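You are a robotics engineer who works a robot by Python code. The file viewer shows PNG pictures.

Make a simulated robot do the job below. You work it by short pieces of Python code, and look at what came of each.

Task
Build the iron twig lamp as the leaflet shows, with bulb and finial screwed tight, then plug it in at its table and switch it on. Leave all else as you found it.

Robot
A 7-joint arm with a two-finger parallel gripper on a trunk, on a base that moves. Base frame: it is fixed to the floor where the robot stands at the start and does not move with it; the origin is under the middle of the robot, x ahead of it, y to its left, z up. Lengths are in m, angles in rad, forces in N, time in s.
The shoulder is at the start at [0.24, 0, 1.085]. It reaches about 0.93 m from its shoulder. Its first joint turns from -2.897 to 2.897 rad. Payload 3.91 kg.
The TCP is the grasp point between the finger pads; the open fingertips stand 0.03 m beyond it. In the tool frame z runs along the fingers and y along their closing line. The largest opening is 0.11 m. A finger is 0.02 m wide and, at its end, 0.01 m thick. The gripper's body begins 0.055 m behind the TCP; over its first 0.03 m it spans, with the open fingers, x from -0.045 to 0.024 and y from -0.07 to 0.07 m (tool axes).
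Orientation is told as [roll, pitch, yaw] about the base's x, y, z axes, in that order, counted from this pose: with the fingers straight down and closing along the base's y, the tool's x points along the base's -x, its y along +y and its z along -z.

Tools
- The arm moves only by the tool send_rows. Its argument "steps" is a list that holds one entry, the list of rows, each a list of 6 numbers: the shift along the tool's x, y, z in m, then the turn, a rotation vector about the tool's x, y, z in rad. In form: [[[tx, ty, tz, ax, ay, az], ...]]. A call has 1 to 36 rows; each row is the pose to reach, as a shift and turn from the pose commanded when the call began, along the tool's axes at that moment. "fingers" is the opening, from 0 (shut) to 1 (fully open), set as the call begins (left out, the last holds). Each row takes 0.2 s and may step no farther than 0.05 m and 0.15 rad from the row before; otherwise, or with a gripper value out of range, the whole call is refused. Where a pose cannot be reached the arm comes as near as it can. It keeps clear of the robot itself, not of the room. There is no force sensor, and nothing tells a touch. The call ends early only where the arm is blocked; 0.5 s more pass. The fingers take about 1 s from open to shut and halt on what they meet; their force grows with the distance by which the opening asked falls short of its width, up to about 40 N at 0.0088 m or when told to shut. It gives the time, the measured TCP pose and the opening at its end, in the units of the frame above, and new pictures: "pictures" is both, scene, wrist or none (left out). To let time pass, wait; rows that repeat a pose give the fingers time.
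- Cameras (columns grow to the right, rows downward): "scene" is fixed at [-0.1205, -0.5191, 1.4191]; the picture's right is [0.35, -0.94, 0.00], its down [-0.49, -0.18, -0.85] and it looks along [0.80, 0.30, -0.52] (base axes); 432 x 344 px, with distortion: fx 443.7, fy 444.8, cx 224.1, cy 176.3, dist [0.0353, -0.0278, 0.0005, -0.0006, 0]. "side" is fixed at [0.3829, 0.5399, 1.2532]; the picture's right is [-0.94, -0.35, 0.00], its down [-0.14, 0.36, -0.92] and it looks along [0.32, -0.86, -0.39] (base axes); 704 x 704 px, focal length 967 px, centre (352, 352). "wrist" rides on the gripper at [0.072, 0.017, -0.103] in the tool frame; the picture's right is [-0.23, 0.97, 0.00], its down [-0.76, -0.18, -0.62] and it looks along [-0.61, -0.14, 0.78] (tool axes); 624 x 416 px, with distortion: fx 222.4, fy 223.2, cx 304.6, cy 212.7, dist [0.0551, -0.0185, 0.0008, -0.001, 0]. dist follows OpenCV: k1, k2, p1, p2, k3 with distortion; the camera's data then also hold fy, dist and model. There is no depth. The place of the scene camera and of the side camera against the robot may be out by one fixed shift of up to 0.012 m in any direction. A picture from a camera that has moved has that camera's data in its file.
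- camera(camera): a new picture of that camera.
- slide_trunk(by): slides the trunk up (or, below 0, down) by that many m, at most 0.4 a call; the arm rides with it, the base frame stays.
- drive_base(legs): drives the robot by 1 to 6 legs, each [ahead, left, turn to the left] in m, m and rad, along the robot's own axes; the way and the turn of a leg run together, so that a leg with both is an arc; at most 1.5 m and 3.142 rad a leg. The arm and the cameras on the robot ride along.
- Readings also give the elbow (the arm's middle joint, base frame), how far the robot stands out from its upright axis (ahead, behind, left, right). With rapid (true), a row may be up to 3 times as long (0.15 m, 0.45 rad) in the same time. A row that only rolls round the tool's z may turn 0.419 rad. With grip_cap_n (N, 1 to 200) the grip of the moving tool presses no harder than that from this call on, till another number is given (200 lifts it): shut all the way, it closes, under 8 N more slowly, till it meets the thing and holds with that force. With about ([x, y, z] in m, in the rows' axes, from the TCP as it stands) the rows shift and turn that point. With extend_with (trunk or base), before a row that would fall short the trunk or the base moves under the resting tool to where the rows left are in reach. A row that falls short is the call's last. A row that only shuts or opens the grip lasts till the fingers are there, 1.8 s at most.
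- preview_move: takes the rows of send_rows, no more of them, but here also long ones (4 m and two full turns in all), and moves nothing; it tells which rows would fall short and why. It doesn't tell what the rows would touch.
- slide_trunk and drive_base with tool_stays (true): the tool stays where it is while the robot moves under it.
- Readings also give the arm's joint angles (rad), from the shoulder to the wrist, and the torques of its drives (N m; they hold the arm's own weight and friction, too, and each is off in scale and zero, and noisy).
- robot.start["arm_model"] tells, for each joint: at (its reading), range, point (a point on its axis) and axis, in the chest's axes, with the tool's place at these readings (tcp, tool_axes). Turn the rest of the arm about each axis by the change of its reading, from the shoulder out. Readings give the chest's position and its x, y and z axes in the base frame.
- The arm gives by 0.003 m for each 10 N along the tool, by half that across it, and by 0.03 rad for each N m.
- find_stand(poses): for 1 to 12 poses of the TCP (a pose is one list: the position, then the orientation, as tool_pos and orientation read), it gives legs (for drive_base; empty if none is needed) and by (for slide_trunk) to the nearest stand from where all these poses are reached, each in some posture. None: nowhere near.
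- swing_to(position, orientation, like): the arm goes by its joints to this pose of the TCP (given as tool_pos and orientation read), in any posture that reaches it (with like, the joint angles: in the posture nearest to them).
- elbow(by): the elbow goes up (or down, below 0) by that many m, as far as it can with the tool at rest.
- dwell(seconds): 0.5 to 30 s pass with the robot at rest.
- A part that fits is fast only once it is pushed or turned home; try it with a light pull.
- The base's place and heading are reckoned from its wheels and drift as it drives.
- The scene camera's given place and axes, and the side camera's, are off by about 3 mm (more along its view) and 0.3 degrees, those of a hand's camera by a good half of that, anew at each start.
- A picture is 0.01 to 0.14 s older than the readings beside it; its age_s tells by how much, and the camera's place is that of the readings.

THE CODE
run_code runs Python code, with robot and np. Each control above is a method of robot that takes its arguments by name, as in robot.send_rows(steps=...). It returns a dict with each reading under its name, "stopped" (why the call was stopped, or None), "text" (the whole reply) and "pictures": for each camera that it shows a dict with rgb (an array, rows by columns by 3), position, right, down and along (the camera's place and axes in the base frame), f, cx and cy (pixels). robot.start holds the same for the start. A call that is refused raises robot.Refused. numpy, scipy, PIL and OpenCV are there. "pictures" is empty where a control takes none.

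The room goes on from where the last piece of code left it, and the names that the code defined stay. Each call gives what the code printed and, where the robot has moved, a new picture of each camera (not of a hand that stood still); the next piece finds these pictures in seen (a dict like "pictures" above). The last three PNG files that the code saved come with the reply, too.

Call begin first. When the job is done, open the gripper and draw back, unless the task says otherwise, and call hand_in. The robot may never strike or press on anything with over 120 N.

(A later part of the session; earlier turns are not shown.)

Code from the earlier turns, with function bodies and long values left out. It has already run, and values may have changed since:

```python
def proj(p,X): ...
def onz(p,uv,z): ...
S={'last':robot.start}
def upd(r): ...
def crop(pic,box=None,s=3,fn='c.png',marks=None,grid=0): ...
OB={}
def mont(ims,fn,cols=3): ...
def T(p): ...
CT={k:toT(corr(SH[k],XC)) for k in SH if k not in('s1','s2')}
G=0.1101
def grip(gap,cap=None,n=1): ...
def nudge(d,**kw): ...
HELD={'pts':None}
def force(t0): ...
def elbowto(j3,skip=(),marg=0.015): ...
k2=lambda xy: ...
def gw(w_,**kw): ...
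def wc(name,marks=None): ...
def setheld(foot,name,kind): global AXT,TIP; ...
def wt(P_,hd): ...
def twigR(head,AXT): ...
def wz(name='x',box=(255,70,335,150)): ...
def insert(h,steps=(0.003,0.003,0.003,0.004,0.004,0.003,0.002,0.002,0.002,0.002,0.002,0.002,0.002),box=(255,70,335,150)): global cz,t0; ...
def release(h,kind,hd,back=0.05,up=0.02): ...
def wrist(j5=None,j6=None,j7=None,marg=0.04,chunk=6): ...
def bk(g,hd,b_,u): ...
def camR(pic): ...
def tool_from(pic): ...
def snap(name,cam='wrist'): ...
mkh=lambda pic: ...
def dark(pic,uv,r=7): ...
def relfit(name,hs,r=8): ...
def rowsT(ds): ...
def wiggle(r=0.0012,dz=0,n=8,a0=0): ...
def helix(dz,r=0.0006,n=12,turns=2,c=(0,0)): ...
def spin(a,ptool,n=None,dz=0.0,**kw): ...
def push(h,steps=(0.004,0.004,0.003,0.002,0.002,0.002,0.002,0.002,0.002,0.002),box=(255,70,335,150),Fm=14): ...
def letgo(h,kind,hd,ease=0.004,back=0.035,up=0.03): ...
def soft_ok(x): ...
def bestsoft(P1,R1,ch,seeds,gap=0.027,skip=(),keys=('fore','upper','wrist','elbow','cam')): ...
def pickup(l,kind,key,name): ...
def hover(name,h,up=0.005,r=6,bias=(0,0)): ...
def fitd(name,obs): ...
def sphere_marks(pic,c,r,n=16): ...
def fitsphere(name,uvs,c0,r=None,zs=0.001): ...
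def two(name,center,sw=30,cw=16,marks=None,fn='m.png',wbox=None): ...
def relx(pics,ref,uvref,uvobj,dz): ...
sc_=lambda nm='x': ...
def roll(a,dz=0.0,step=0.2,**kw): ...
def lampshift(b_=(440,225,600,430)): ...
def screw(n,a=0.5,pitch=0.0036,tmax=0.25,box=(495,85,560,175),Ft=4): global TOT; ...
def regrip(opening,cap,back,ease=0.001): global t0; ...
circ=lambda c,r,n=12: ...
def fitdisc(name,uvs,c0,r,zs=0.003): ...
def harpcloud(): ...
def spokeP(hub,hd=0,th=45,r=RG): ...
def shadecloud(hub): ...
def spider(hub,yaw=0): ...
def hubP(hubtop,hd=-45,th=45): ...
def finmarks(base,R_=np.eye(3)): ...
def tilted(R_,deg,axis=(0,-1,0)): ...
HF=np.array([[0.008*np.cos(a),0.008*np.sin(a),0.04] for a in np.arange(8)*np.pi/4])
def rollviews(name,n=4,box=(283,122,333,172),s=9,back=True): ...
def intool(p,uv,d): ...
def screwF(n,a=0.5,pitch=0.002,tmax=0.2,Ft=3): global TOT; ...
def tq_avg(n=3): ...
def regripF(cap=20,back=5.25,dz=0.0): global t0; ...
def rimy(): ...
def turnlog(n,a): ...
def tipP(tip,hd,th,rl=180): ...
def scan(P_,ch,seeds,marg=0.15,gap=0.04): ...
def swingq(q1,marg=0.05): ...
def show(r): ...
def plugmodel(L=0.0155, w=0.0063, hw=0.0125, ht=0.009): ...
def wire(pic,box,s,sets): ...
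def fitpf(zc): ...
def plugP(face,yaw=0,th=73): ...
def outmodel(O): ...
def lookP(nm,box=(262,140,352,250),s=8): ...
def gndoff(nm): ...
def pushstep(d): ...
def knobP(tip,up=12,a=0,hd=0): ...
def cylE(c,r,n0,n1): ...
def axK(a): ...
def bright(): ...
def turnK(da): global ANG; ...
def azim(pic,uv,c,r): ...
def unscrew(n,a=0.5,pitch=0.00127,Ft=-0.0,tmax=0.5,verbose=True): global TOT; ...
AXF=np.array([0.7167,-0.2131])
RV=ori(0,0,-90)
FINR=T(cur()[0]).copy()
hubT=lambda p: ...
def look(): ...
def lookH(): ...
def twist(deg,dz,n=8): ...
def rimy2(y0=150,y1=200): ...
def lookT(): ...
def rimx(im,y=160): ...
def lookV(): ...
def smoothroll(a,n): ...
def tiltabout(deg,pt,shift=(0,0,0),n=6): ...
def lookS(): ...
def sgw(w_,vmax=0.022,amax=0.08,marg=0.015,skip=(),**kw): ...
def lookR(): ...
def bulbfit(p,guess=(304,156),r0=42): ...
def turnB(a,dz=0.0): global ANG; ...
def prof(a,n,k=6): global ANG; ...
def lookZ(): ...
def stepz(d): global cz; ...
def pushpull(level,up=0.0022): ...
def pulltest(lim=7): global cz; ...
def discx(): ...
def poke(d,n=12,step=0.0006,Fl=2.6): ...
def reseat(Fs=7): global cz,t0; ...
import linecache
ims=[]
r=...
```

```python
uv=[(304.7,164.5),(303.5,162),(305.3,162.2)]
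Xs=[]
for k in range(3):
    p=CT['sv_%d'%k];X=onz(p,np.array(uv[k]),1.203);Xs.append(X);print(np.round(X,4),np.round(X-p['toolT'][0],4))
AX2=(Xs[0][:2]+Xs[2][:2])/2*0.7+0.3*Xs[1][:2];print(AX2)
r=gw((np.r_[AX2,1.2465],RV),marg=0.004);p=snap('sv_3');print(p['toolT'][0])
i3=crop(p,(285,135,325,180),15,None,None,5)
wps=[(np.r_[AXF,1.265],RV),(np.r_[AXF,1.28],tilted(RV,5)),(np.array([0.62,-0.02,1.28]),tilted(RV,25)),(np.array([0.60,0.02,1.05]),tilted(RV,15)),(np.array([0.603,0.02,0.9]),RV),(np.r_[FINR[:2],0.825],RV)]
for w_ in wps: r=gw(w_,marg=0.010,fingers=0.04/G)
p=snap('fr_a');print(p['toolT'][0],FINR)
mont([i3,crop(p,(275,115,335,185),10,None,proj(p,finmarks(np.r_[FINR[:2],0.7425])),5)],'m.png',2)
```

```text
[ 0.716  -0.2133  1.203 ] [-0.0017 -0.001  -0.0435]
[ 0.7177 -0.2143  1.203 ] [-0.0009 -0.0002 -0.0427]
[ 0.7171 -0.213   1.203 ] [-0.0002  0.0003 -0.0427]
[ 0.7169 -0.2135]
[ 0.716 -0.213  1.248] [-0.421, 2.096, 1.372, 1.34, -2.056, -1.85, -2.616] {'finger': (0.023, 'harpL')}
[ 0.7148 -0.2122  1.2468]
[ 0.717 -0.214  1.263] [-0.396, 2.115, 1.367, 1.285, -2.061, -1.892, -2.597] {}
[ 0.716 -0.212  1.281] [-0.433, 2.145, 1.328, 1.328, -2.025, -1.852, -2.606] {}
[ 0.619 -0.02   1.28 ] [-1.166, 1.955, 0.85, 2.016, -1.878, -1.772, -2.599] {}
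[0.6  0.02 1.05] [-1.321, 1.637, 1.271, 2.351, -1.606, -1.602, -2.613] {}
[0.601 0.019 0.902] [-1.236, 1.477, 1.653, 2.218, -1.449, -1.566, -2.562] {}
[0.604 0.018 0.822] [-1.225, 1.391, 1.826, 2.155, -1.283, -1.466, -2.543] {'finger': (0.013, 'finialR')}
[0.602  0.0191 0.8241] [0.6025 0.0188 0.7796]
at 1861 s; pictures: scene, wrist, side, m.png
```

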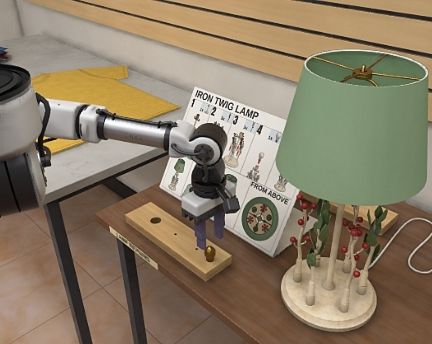

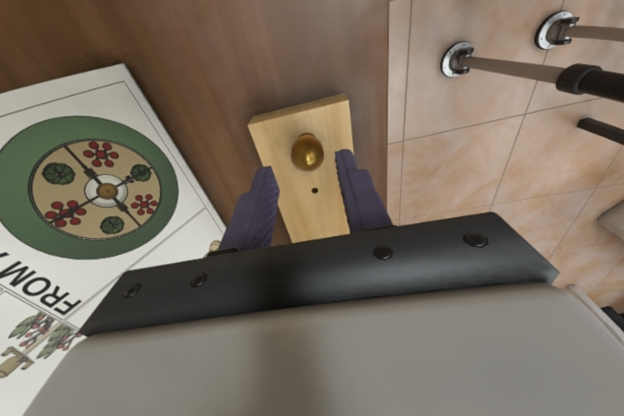

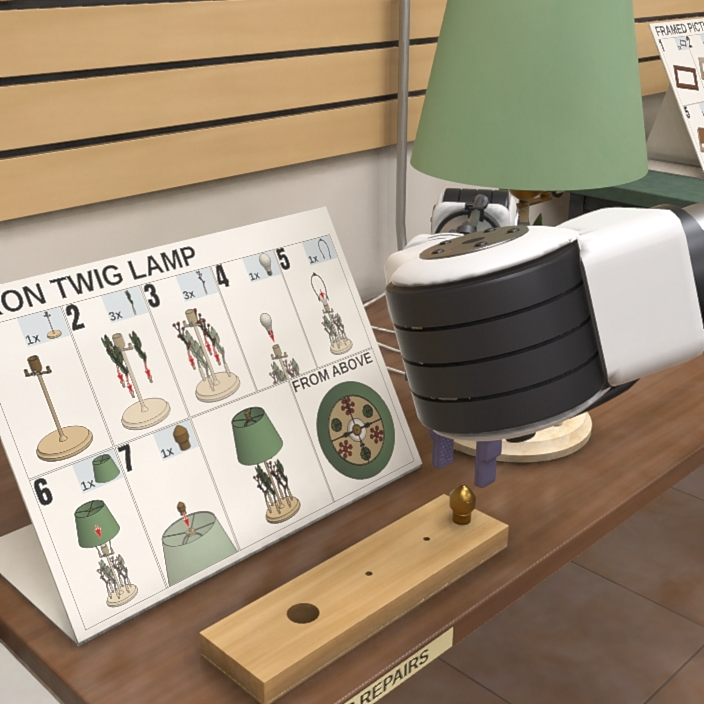

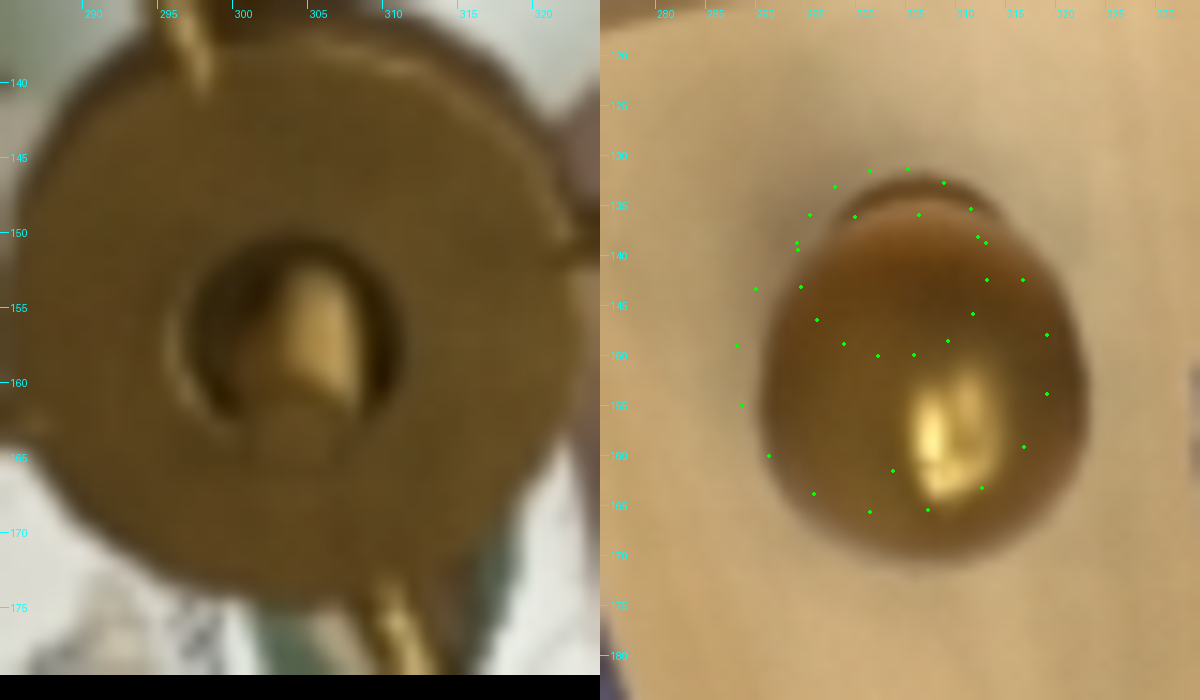

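```python
mont([crop(CT['fr_a'],(0,110,190,265),5,None),crop(CT['sv_0'],(230,0,380,150),5.2,None)],'m.png',2)
X=onz(p,np.array([307,153.5]),0.7425+0.021);print(X,X-p['toolT'][0])
```

```text
[0.6005 0.0209 0.7635] [-0.0015  0.0018 -0.0606]
at 1861 s; pictures: m.png
```

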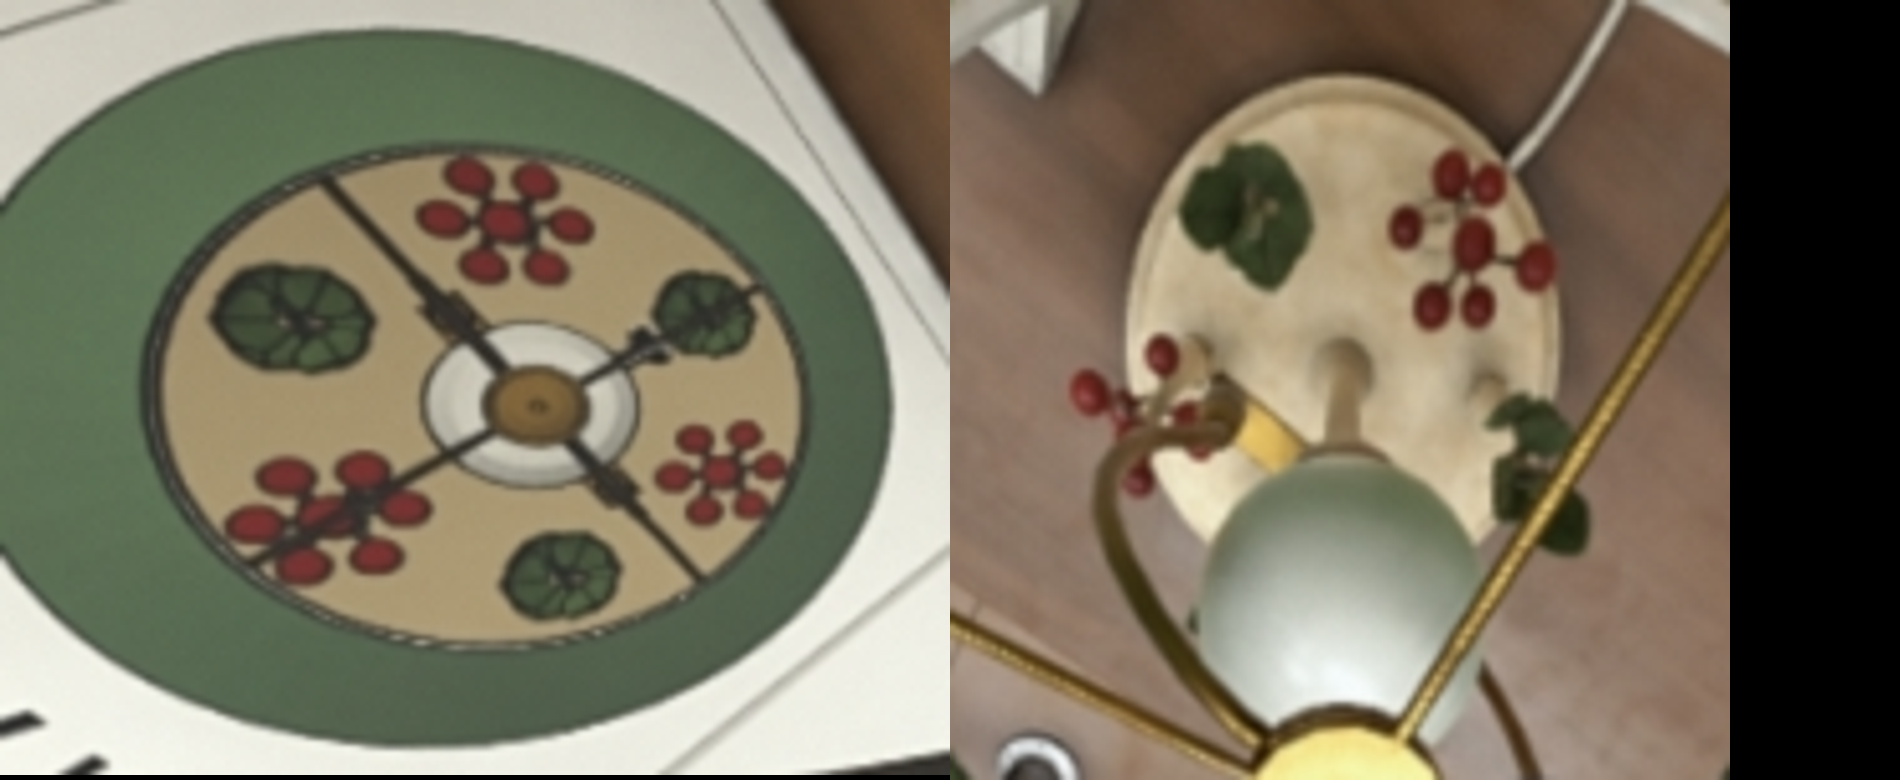

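```python
r=nudge([-0.0012,0.0014,-0.030],step=0.01);t0=tq_avg(2)
r=nudge([0,0,-0.0135],step=0.005);print(T(r['tool_pos']),force(t0)[0])
p=snap('fr_b');b=(275,145,340,215)
mont([crop(CT[k],b,9,None,None,5) for k in('fin_ref','fin_rack','fr_b')],'m.png',3)
```

```text
[0.6032 0.0206 0.7808] [ 0.3  0.4 -1. ]
at 1864 s; pictures: scene, wrist, side, m.png
```

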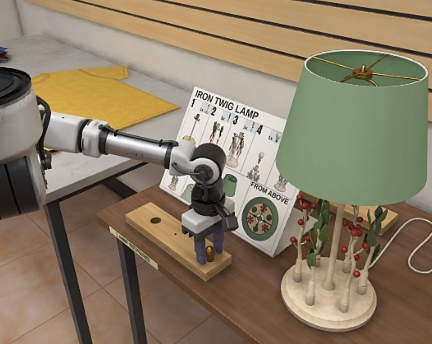

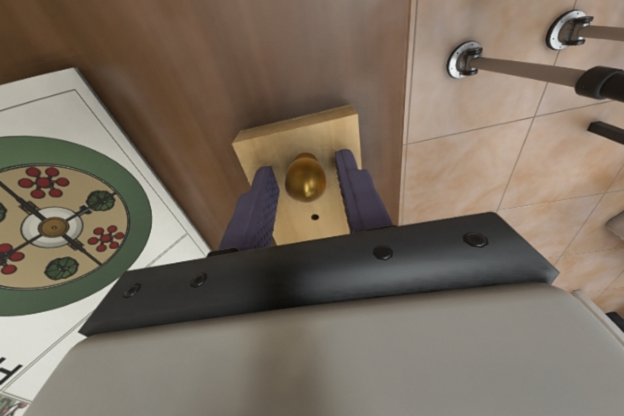

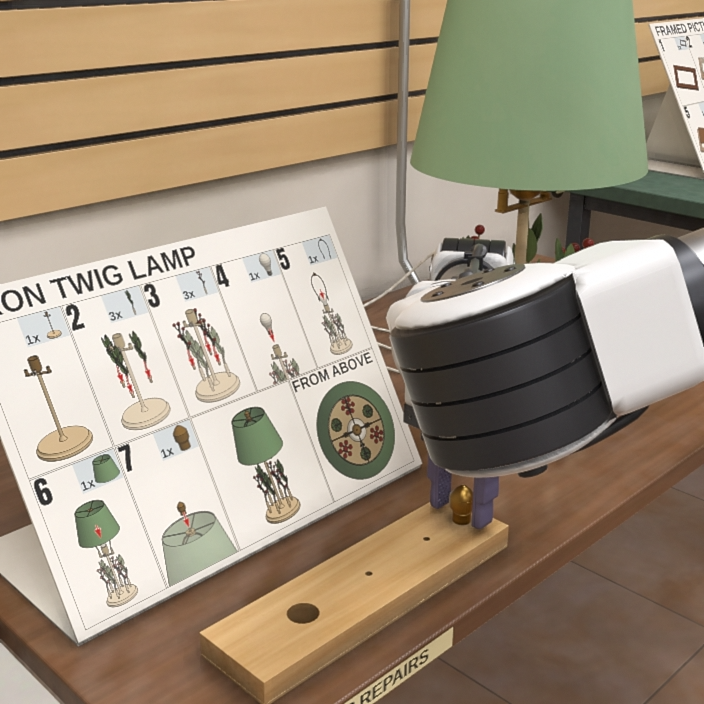

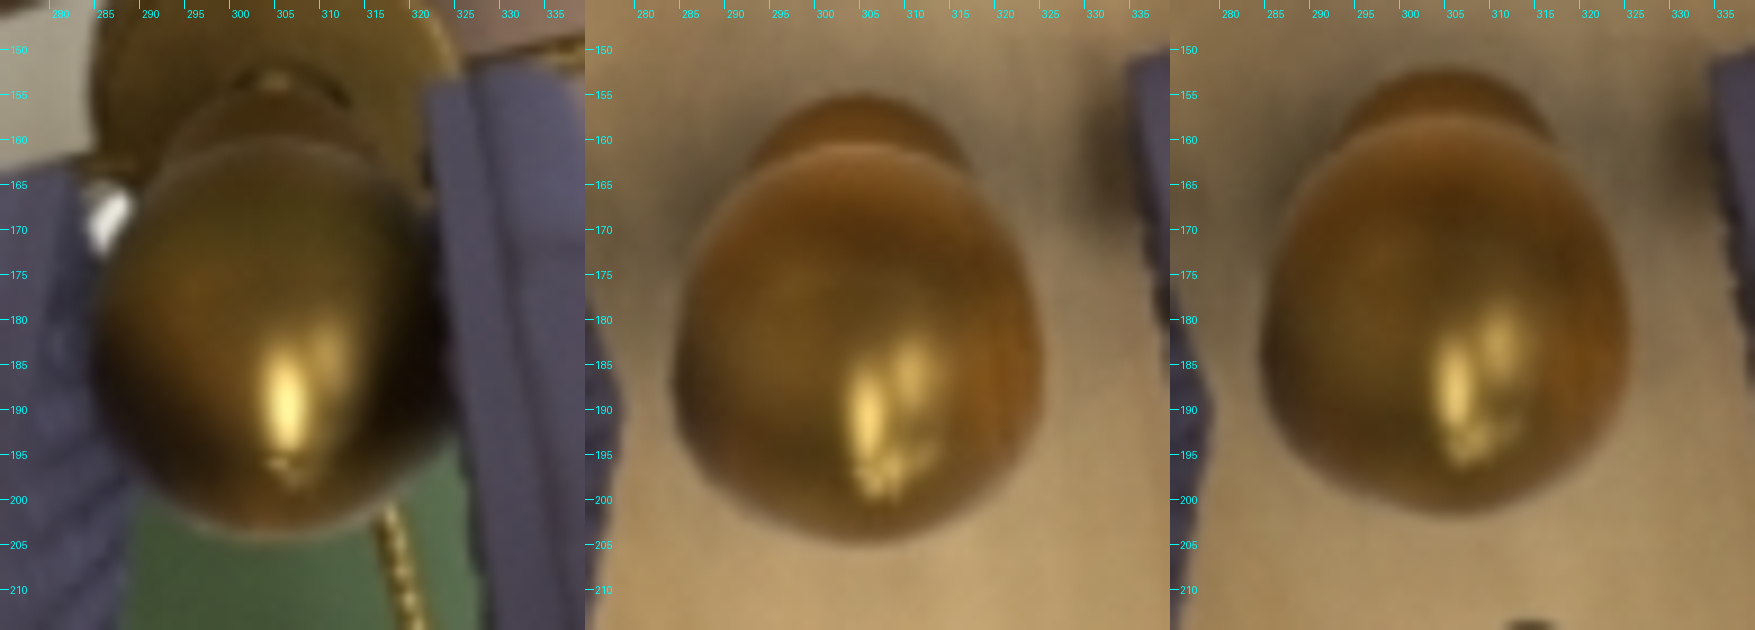

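```python
r=nudge([0,-0.0010,-0.0011]);upd(robot.dwell(seconds=0.5));snap('fr_b');t0=tq_avg(2)
r=grip(0,cap=5,n=2);r=grip(0,cap=20,n=2);print(r['finger_gap'],force(t0)[0]);snap('fr_c')
r=nudge([0,0,0.025],step=0.005);print(r['finger_gap']);snap('fr_d')
OB_finR=OB.pop('finialR');HELD['pts']=HF
mont([crop(CT[k],b,7,None,None,5) for k in('fin_ref','fr_b','fr_c','fr_d')],'m.png',4)
```

```text
0.0239 [0.1 0.1 0.3]
0.0239
at 1871 s; pictures: scene, wrist, side, m.png
```

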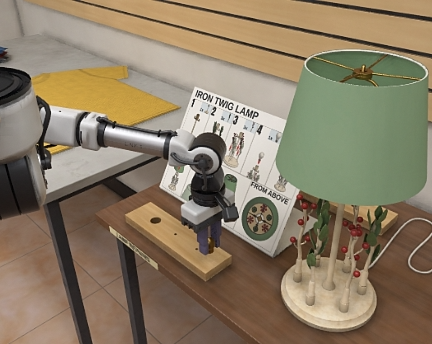

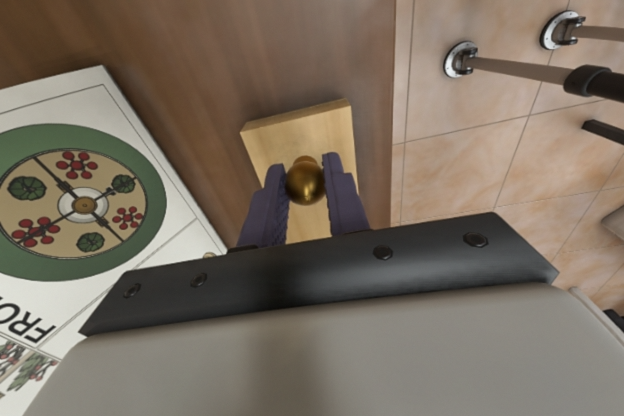

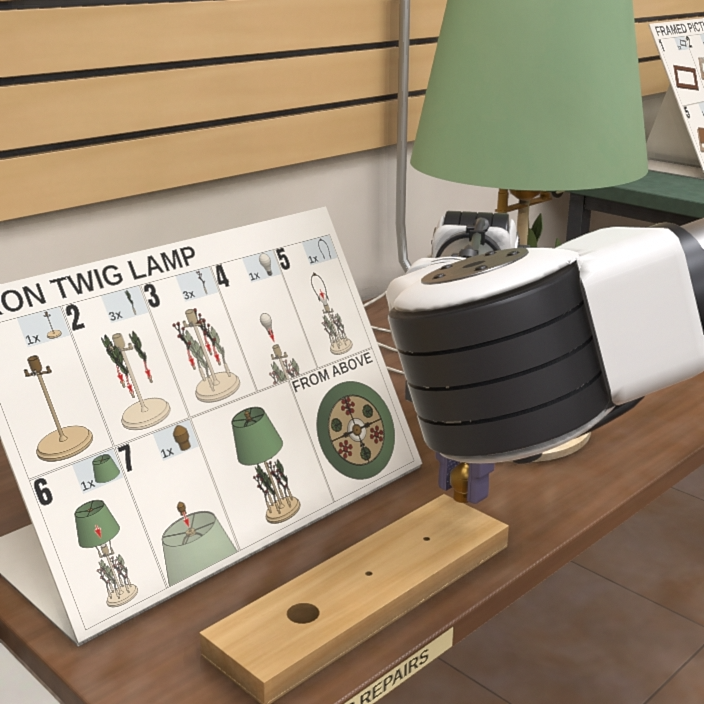

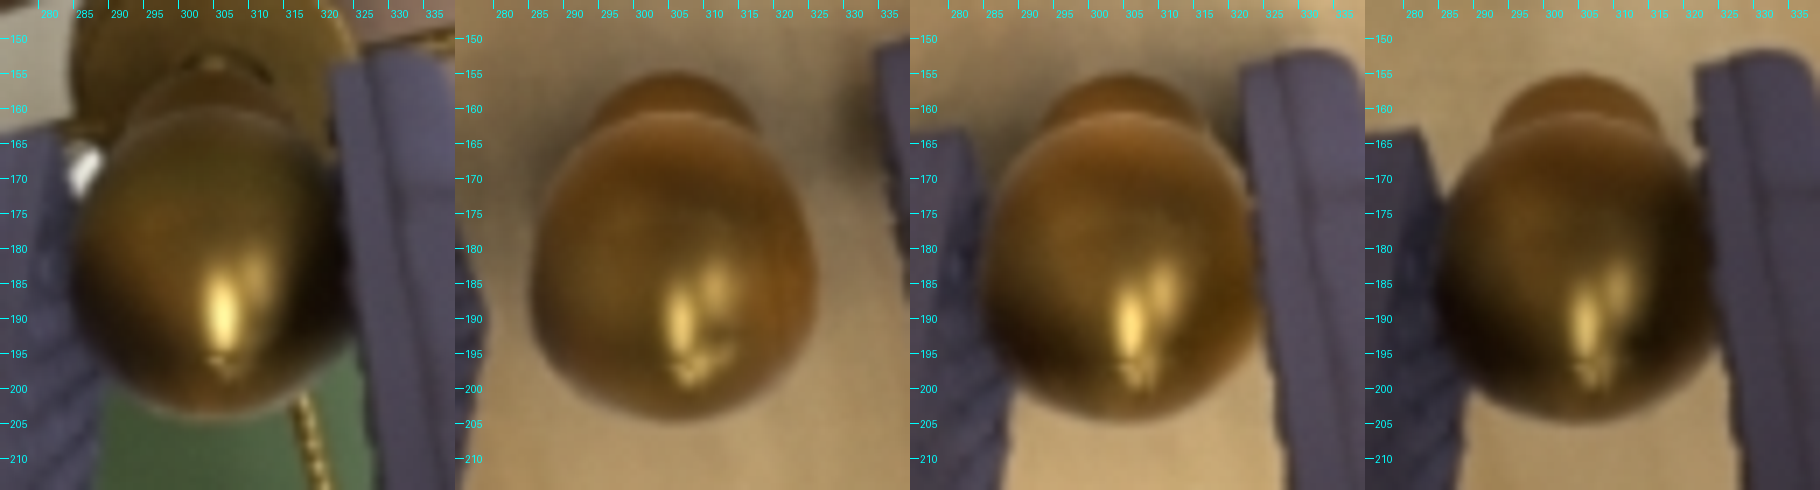

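```python
wps=[(np.array([0.603,0.02,0.9]),RV),(np.array([0.60,0.02,1.05]),tilted(RV,15)),(np.array([0.62,-0.02,1.28]),tilted(RV,25)),(np.r_[AXF,1.28],tilted(RV,5)),(np.r_[AX2,1.265],RV)]
for w_ in wps: r=gw(w_,marg=0.012)
r=gw((np.r_[AX2,1.2465],RV),marg=0.0,skip=('harpL',),step=0.008)
p=snap('fo_w');s_=snap('fo_s','scene');print(p['toolT'][0],CT['fin_ref']['toolT'][0])
b=(275,125,340,195);bs=(340,40,390,90)
mont([crop(CT[k],b,7,None,None,5) for k in('fin_ref','sv_3','fo_w')]+[crop(CT[k],bs,9,None,None,5) for k in('fin_refs','fo_s')],'m.png',3)
```

```text
[0.603 0.022 0.899] [-1.244, 1.489, 1.656, 2.217, -1.454, -1.545, -2.553] {}
[0.6   0.019 1.051] [-1.316, 1.634, 1.276, 2.351, -1.599, -1.609, -2.618] {}
[ 0.619 -0.023  1.276] [-1.161, 1.946, 0.852, 2.026, -1.868, -1.772, -2.608] {}
[ 0.716 -0.209  1.285] [-0.422, 2.131, 1.302, 1.314, -1.993, -1.885, -2.609] {}
[ 0.718 -0.214  1.264] [-0.384, 2.086, 1.326, 1.272, -2.033, -1.923, -2.613] {'finger': (0.033, 'harpL'), 'held': (0.022, 'harpL')}
[ 0.716 -0.215  1.248] [-0.401, 2.063, 1.33, 1.326, -2.016, -1.895, -2.632] {}
[ 0.7159 -0.2142  1.2474] [ 0.7158 -0.2135  1.2446]
at 1880 s; pictures: scene, wrist, side, m.png
```

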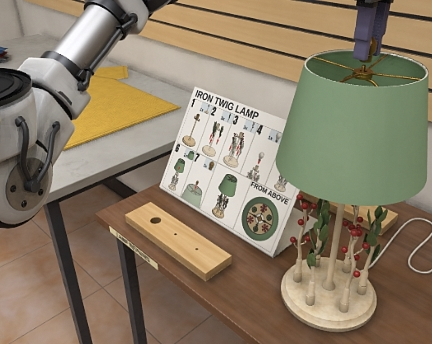

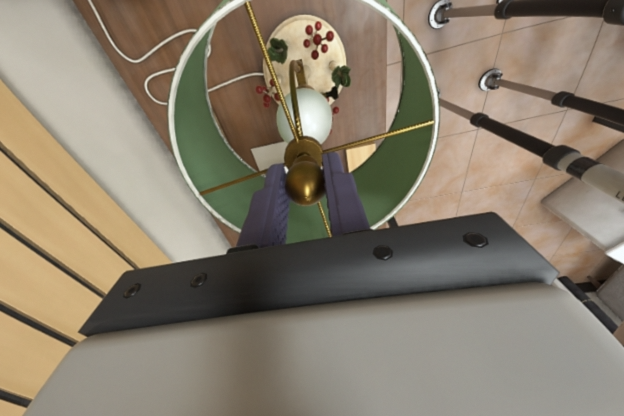

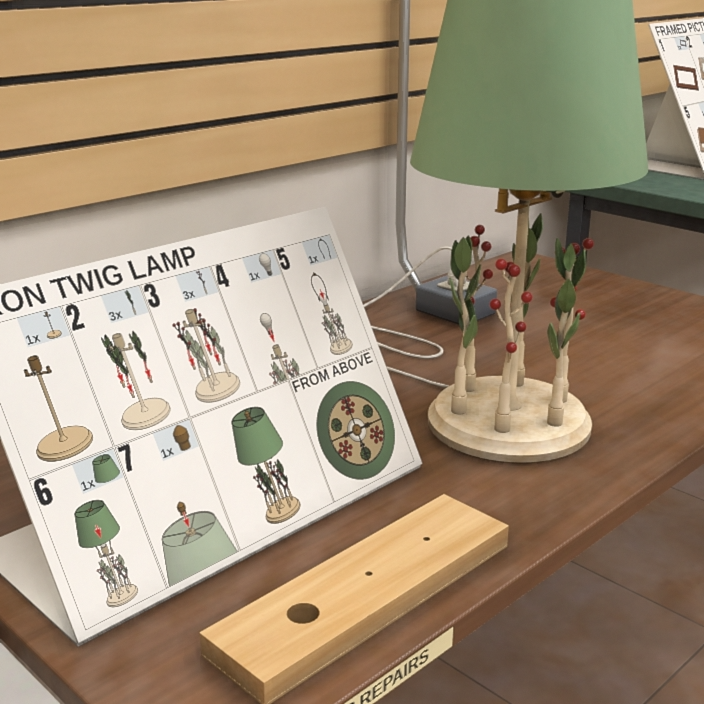

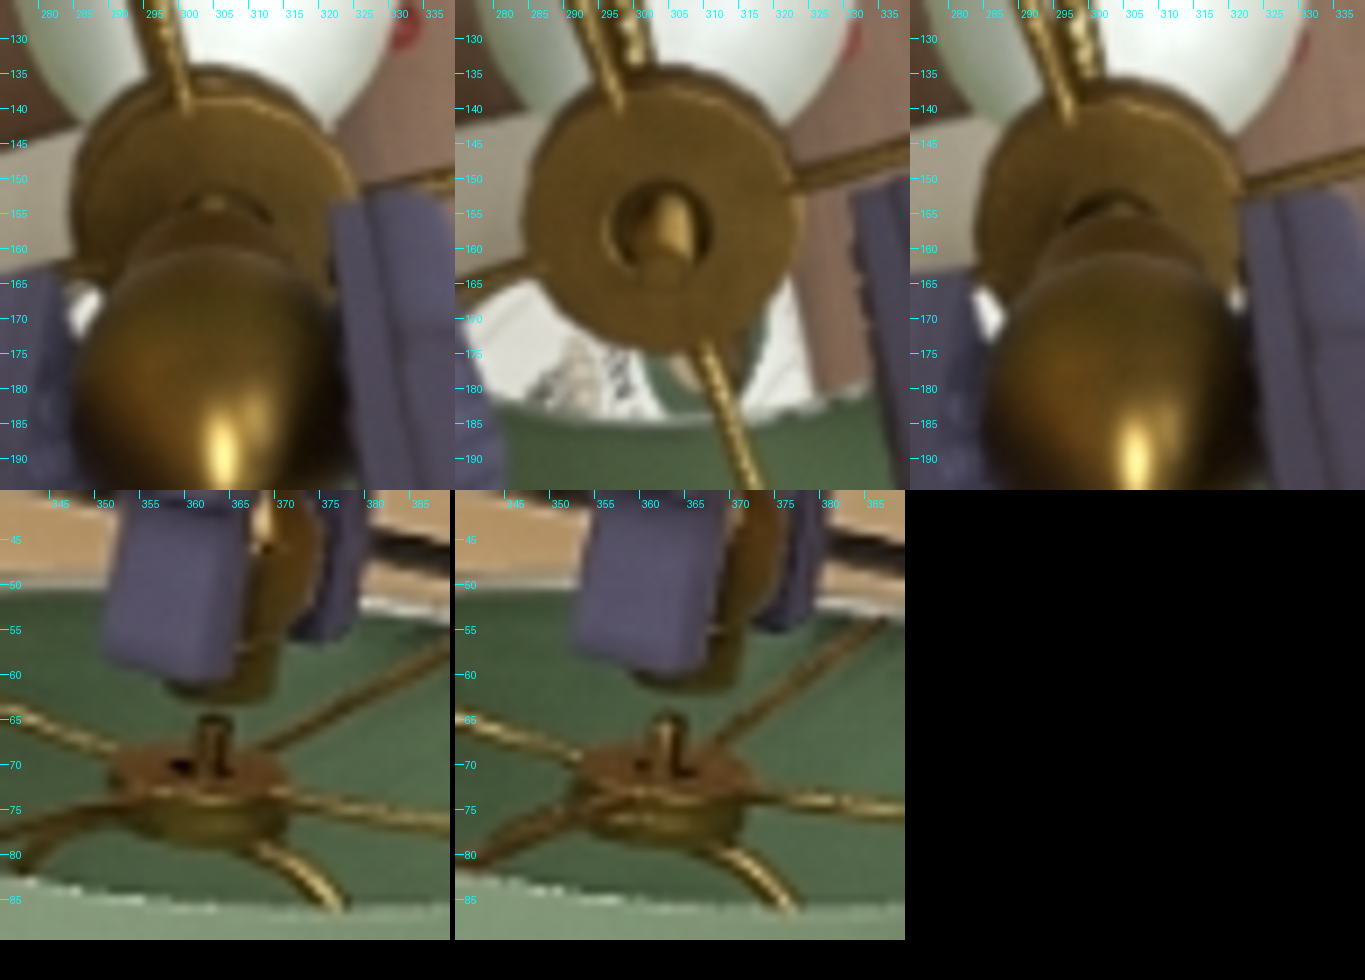

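```python
r=nudge([0,0.001,-0.003]);upd(robot.dwell(seconds=1.0))
p=snap('fo_w');s_=snap('fo_s','scene');print(p['toolT'][0],CT['fin_ref']['toolT'][0]);print(np.round(p['toolT'][1],4));print(np.round(CT['fin_ref']['toolT'][1],4))
b=(280,128,330,172);bs=(346,50,382,82)
mont([crop(CT[k],b,14,None,None,5) for k in('fin_ref','fo_w')]+[crop(CT[k],bs,19,None,None,5) for k in('fin_refs','fo_s')],'m.png',2)
```

```text
[ 0.7156 -0.2121  1.2449] [ 0.7158 -0.2135  1.2446]
[[-0.0022 -1.     -0.001 ]
 [-1.      0.0023 -0.0006]
 [ 0.0006  0.001  -1.    ]]
[[-0.0777 -0.997  -0.0023]
 [-0.997   0.0777  0.0015]
 [-0.0013  0.0024 -1.    ]]
at 1882 s; pictures: scene, wrist, side, m.png
```

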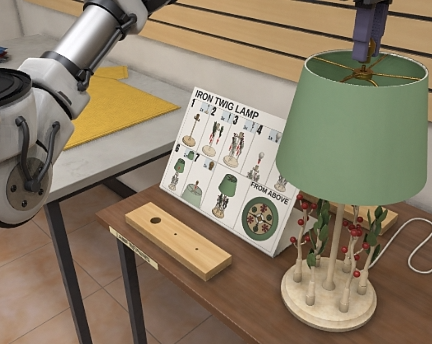

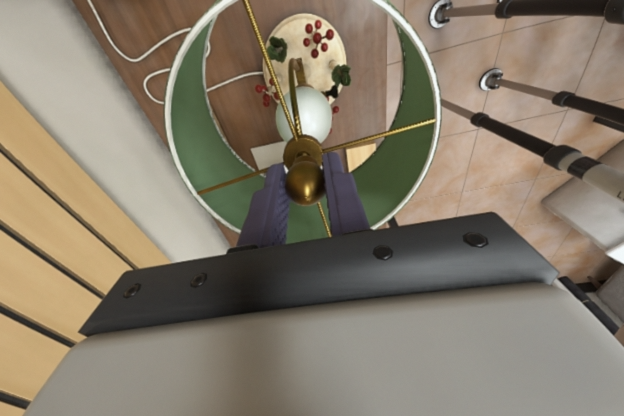

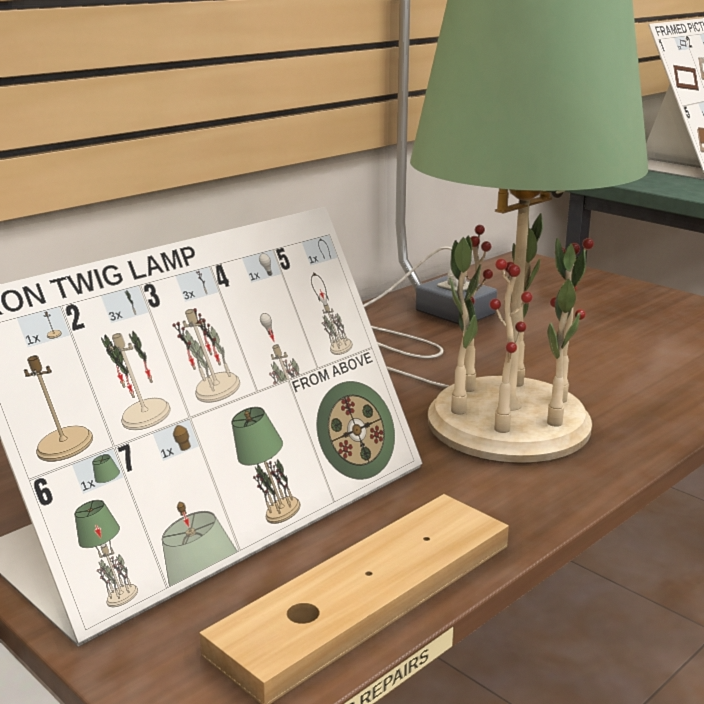

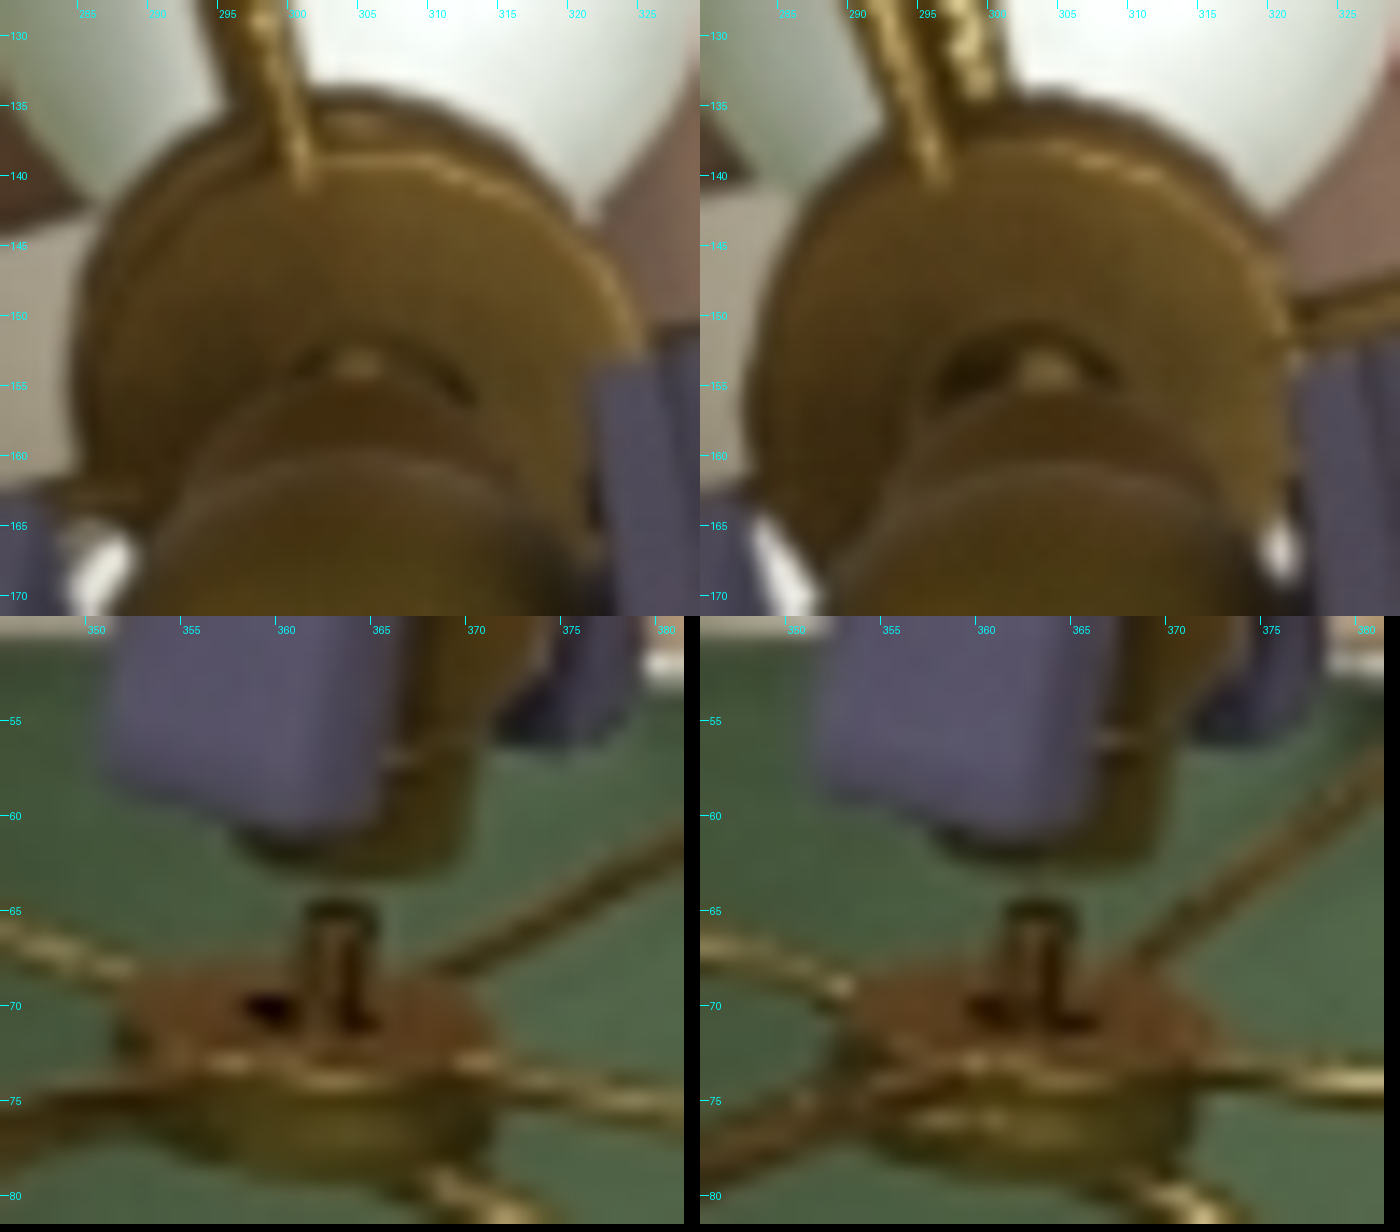

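```python
r=nudge([0.0005,0.0005,-0.003]);t0=tq_avg(3);ims=[];snap('x','side');print(lampshift(),S['last']['joint angles'])
for i in range(10):
    r=nudge([0,0,-0.0008]);F=force(t0)[0];print(np.round(T(r['tool_pos']),4),F)
    ims.append(crop(snap('x3','scene'),(346,50,382,82),10,None))
    if F[2]>2.8: break
mont(ims,'m.png',5)
```

```text
[0.0, -0.2, -0.2, -3.5] [-0.412, 2.054, 1.33, 1.342, -2.012, -1.888, -2.634]
[ 0.7169 -0.2111  1.2414] [0.  0.  0.5]
[ 0.7161 -0.2121  1.2417] [-0.2 -0.2  0.4]
[ 0.7162 -0.2122  1.2417] [-2.   1.6  3.2]
at 1885 s; pictures: scene, wrist, side, m.png
```

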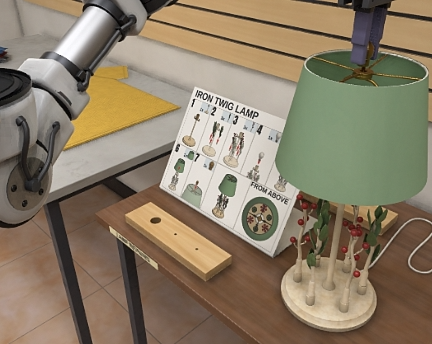

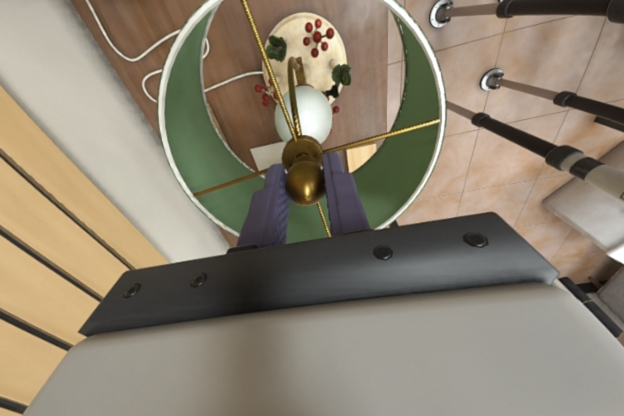

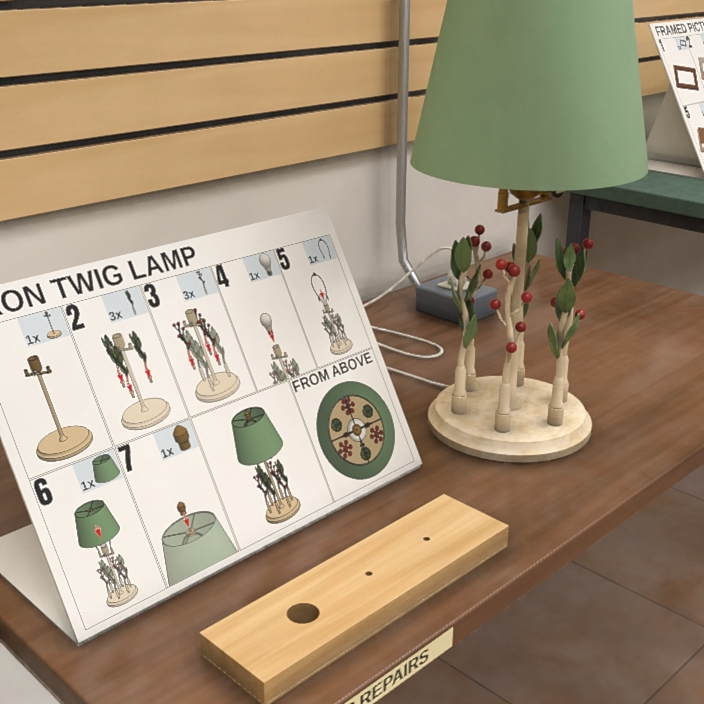

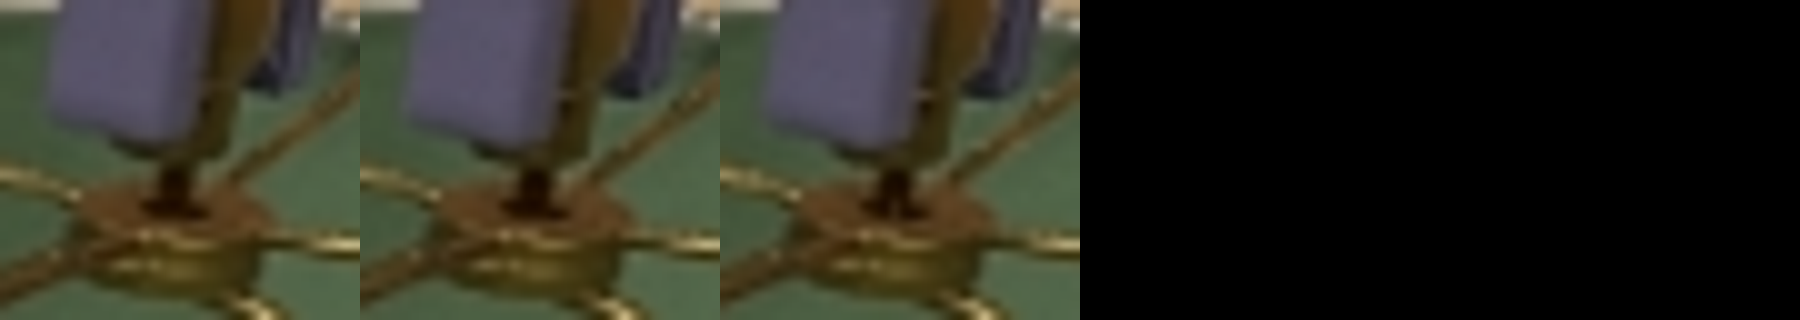

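```python
ims=[]
for i in range(10):
    F=force(t0)[0];d=np.clip(F*0.00025,-0.0005,0.0005);d[2]=-0.0007 if F[2]<2.5 else 0
    r=nudge(d);F=force(t0)[0];print(np.round(T(r['tool_pos']),4),F)
    ims.append(crop(snap('x3','scene'),(346,50,382,82),10,None))
    if F[2]>2.8 and np.hypot(*F[:2])<1.0: break
mont(ims,'m.png',5)
```

```text
[ 0.7163 -0.2123  1.2417] [0.7 0.1 3. ]
at 1886 s; pictures: scene, wrist, side, m.png
```

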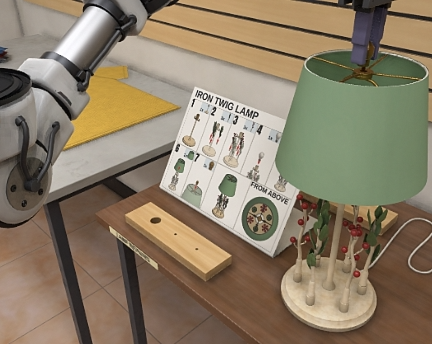

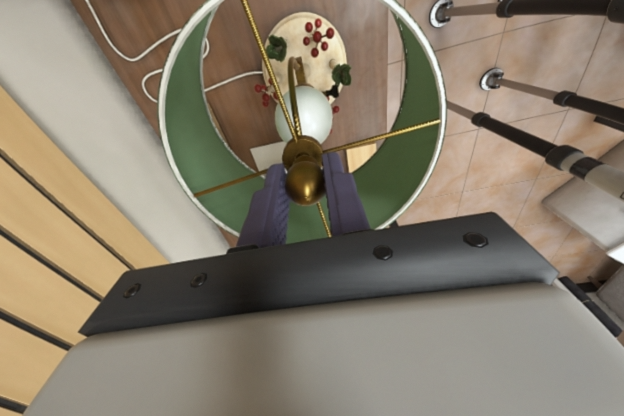

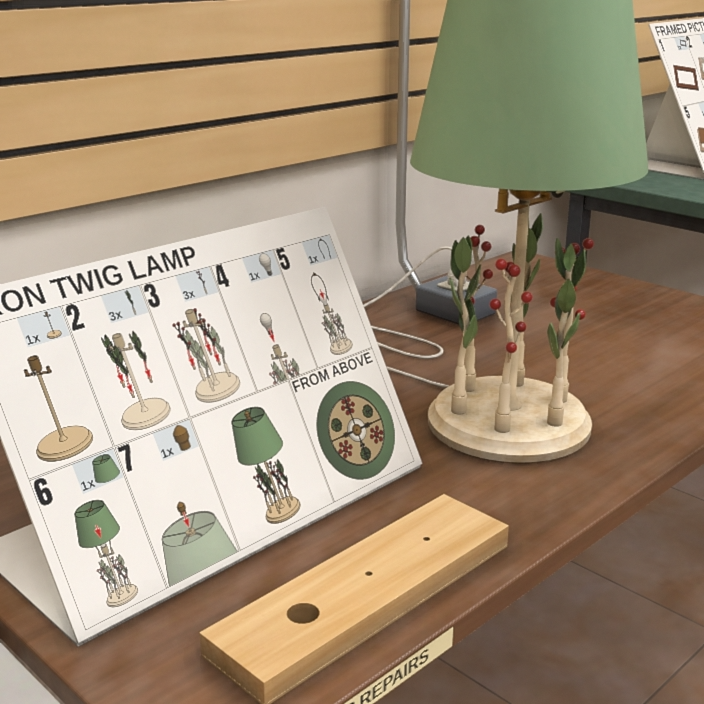

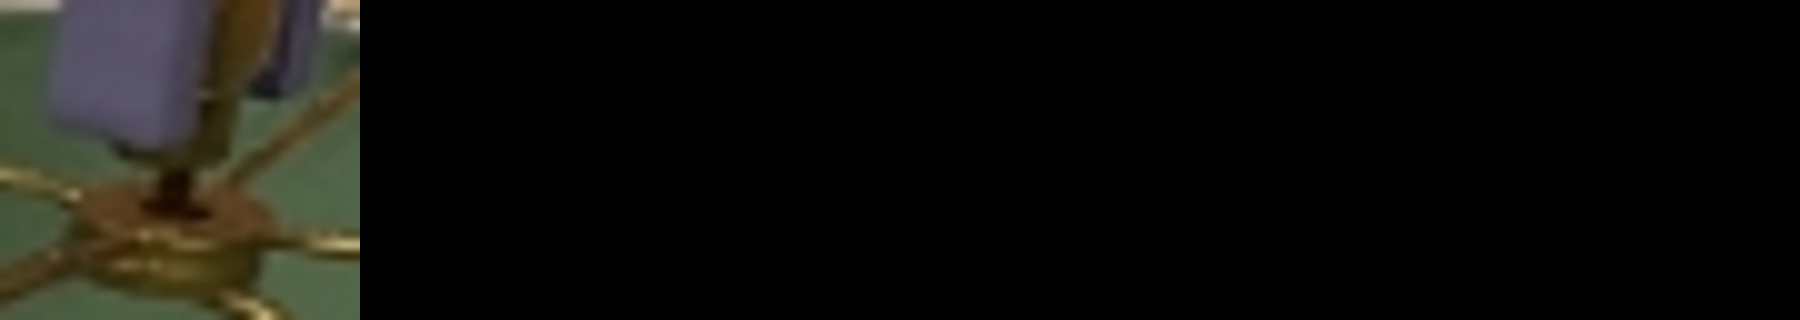

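```python
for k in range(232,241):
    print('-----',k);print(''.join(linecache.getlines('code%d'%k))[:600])
p=snap('fo_w');s_=snap('fo_s','scene')
b=(280,128,330,172);bs=(346,50,382,82)
mont([crop(CT[k],b,14,None,None,5) for k in('fin_ref','fo_w')]+[crop(CT[k],bs,19,None,None,5) for k in('fin_refs','fo_s')],'m.png',2)
```

```text
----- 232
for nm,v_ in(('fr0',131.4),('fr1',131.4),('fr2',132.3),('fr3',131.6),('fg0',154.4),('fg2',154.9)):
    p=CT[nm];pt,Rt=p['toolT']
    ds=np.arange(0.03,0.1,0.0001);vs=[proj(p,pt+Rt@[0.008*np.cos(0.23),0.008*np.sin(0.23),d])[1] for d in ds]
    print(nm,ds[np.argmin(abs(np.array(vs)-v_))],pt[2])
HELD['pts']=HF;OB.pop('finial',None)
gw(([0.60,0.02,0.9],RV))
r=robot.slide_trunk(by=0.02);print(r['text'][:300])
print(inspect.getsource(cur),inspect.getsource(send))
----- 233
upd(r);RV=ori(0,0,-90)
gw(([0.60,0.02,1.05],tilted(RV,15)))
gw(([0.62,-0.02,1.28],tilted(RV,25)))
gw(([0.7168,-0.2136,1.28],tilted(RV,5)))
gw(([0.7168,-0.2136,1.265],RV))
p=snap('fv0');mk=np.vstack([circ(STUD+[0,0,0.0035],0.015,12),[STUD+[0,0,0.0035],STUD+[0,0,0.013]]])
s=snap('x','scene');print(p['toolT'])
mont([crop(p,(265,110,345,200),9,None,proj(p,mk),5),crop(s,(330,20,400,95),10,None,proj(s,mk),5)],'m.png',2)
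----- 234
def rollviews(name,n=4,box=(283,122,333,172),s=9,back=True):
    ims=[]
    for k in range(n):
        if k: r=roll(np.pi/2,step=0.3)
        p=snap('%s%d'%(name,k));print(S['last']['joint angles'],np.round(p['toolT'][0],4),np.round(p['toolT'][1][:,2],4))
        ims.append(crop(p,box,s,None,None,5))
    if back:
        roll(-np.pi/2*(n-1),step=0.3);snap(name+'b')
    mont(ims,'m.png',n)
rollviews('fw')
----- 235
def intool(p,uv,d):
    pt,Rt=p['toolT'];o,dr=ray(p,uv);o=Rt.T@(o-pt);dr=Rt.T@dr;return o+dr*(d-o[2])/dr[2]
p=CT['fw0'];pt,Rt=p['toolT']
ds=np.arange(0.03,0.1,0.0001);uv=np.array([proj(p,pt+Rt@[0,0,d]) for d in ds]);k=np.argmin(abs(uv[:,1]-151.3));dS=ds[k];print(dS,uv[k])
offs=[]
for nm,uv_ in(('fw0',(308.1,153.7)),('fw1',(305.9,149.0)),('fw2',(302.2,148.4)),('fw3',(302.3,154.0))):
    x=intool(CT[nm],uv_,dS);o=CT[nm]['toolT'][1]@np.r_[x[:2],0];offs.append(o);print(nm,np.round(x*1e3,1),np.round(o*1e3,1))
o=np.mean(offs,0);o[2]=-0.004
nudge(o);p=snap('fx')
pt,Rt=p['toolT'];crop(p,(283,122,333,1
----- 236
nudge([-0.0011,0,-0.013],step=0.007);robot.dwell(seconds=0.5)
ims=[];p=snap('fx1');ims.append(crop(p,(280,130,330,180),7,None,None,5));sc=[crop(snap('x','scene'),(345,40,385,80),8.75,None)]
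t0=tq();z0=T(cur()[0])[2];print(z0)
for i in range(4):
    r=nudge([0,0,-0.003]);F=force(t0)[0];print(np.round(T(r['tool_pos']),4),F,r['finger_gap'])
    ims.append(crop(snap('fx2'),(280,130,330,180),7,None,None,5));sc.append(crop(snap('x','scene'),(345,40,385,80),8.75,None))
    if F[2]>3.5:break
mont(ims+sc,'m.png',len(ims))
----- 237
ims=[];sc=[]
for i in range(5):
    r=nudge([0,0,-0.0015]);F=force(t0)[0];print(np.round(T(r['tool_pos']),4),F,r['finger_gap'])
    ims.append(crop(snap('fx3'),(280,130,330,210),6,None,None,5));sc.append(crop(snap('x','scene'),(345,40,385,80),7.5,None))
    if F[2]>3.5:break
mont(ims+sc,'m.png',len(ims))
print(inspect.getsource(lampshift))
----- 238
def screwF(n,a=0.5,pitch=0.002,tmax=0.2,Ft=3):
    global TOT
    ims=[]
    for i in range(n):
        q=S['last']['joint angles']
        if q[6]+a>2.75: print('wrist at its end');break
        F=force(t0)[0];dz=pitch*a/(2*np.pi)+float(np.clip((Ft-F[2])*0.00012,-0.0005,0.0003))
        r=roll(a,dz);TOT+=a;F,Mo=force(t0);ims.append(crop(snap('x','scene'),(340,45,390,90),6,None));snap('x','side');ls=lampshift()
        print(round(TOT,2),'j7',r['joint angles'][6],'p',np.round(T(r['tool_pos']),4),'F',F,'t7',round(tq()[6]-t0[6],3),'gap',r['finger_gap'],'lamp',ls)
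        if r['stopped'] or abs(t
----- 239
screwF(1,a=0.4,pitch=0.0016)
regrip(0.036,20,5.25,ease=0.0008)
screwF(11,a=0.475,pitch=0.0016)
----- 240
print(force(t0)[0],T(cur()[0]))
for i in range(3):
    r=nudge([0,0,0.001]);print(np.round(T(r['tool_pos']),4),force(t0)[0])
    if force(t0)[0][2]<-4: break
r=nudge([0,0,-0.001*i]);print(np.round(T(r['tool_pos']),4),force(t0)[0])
at 1886 s; pictures: m.png
```

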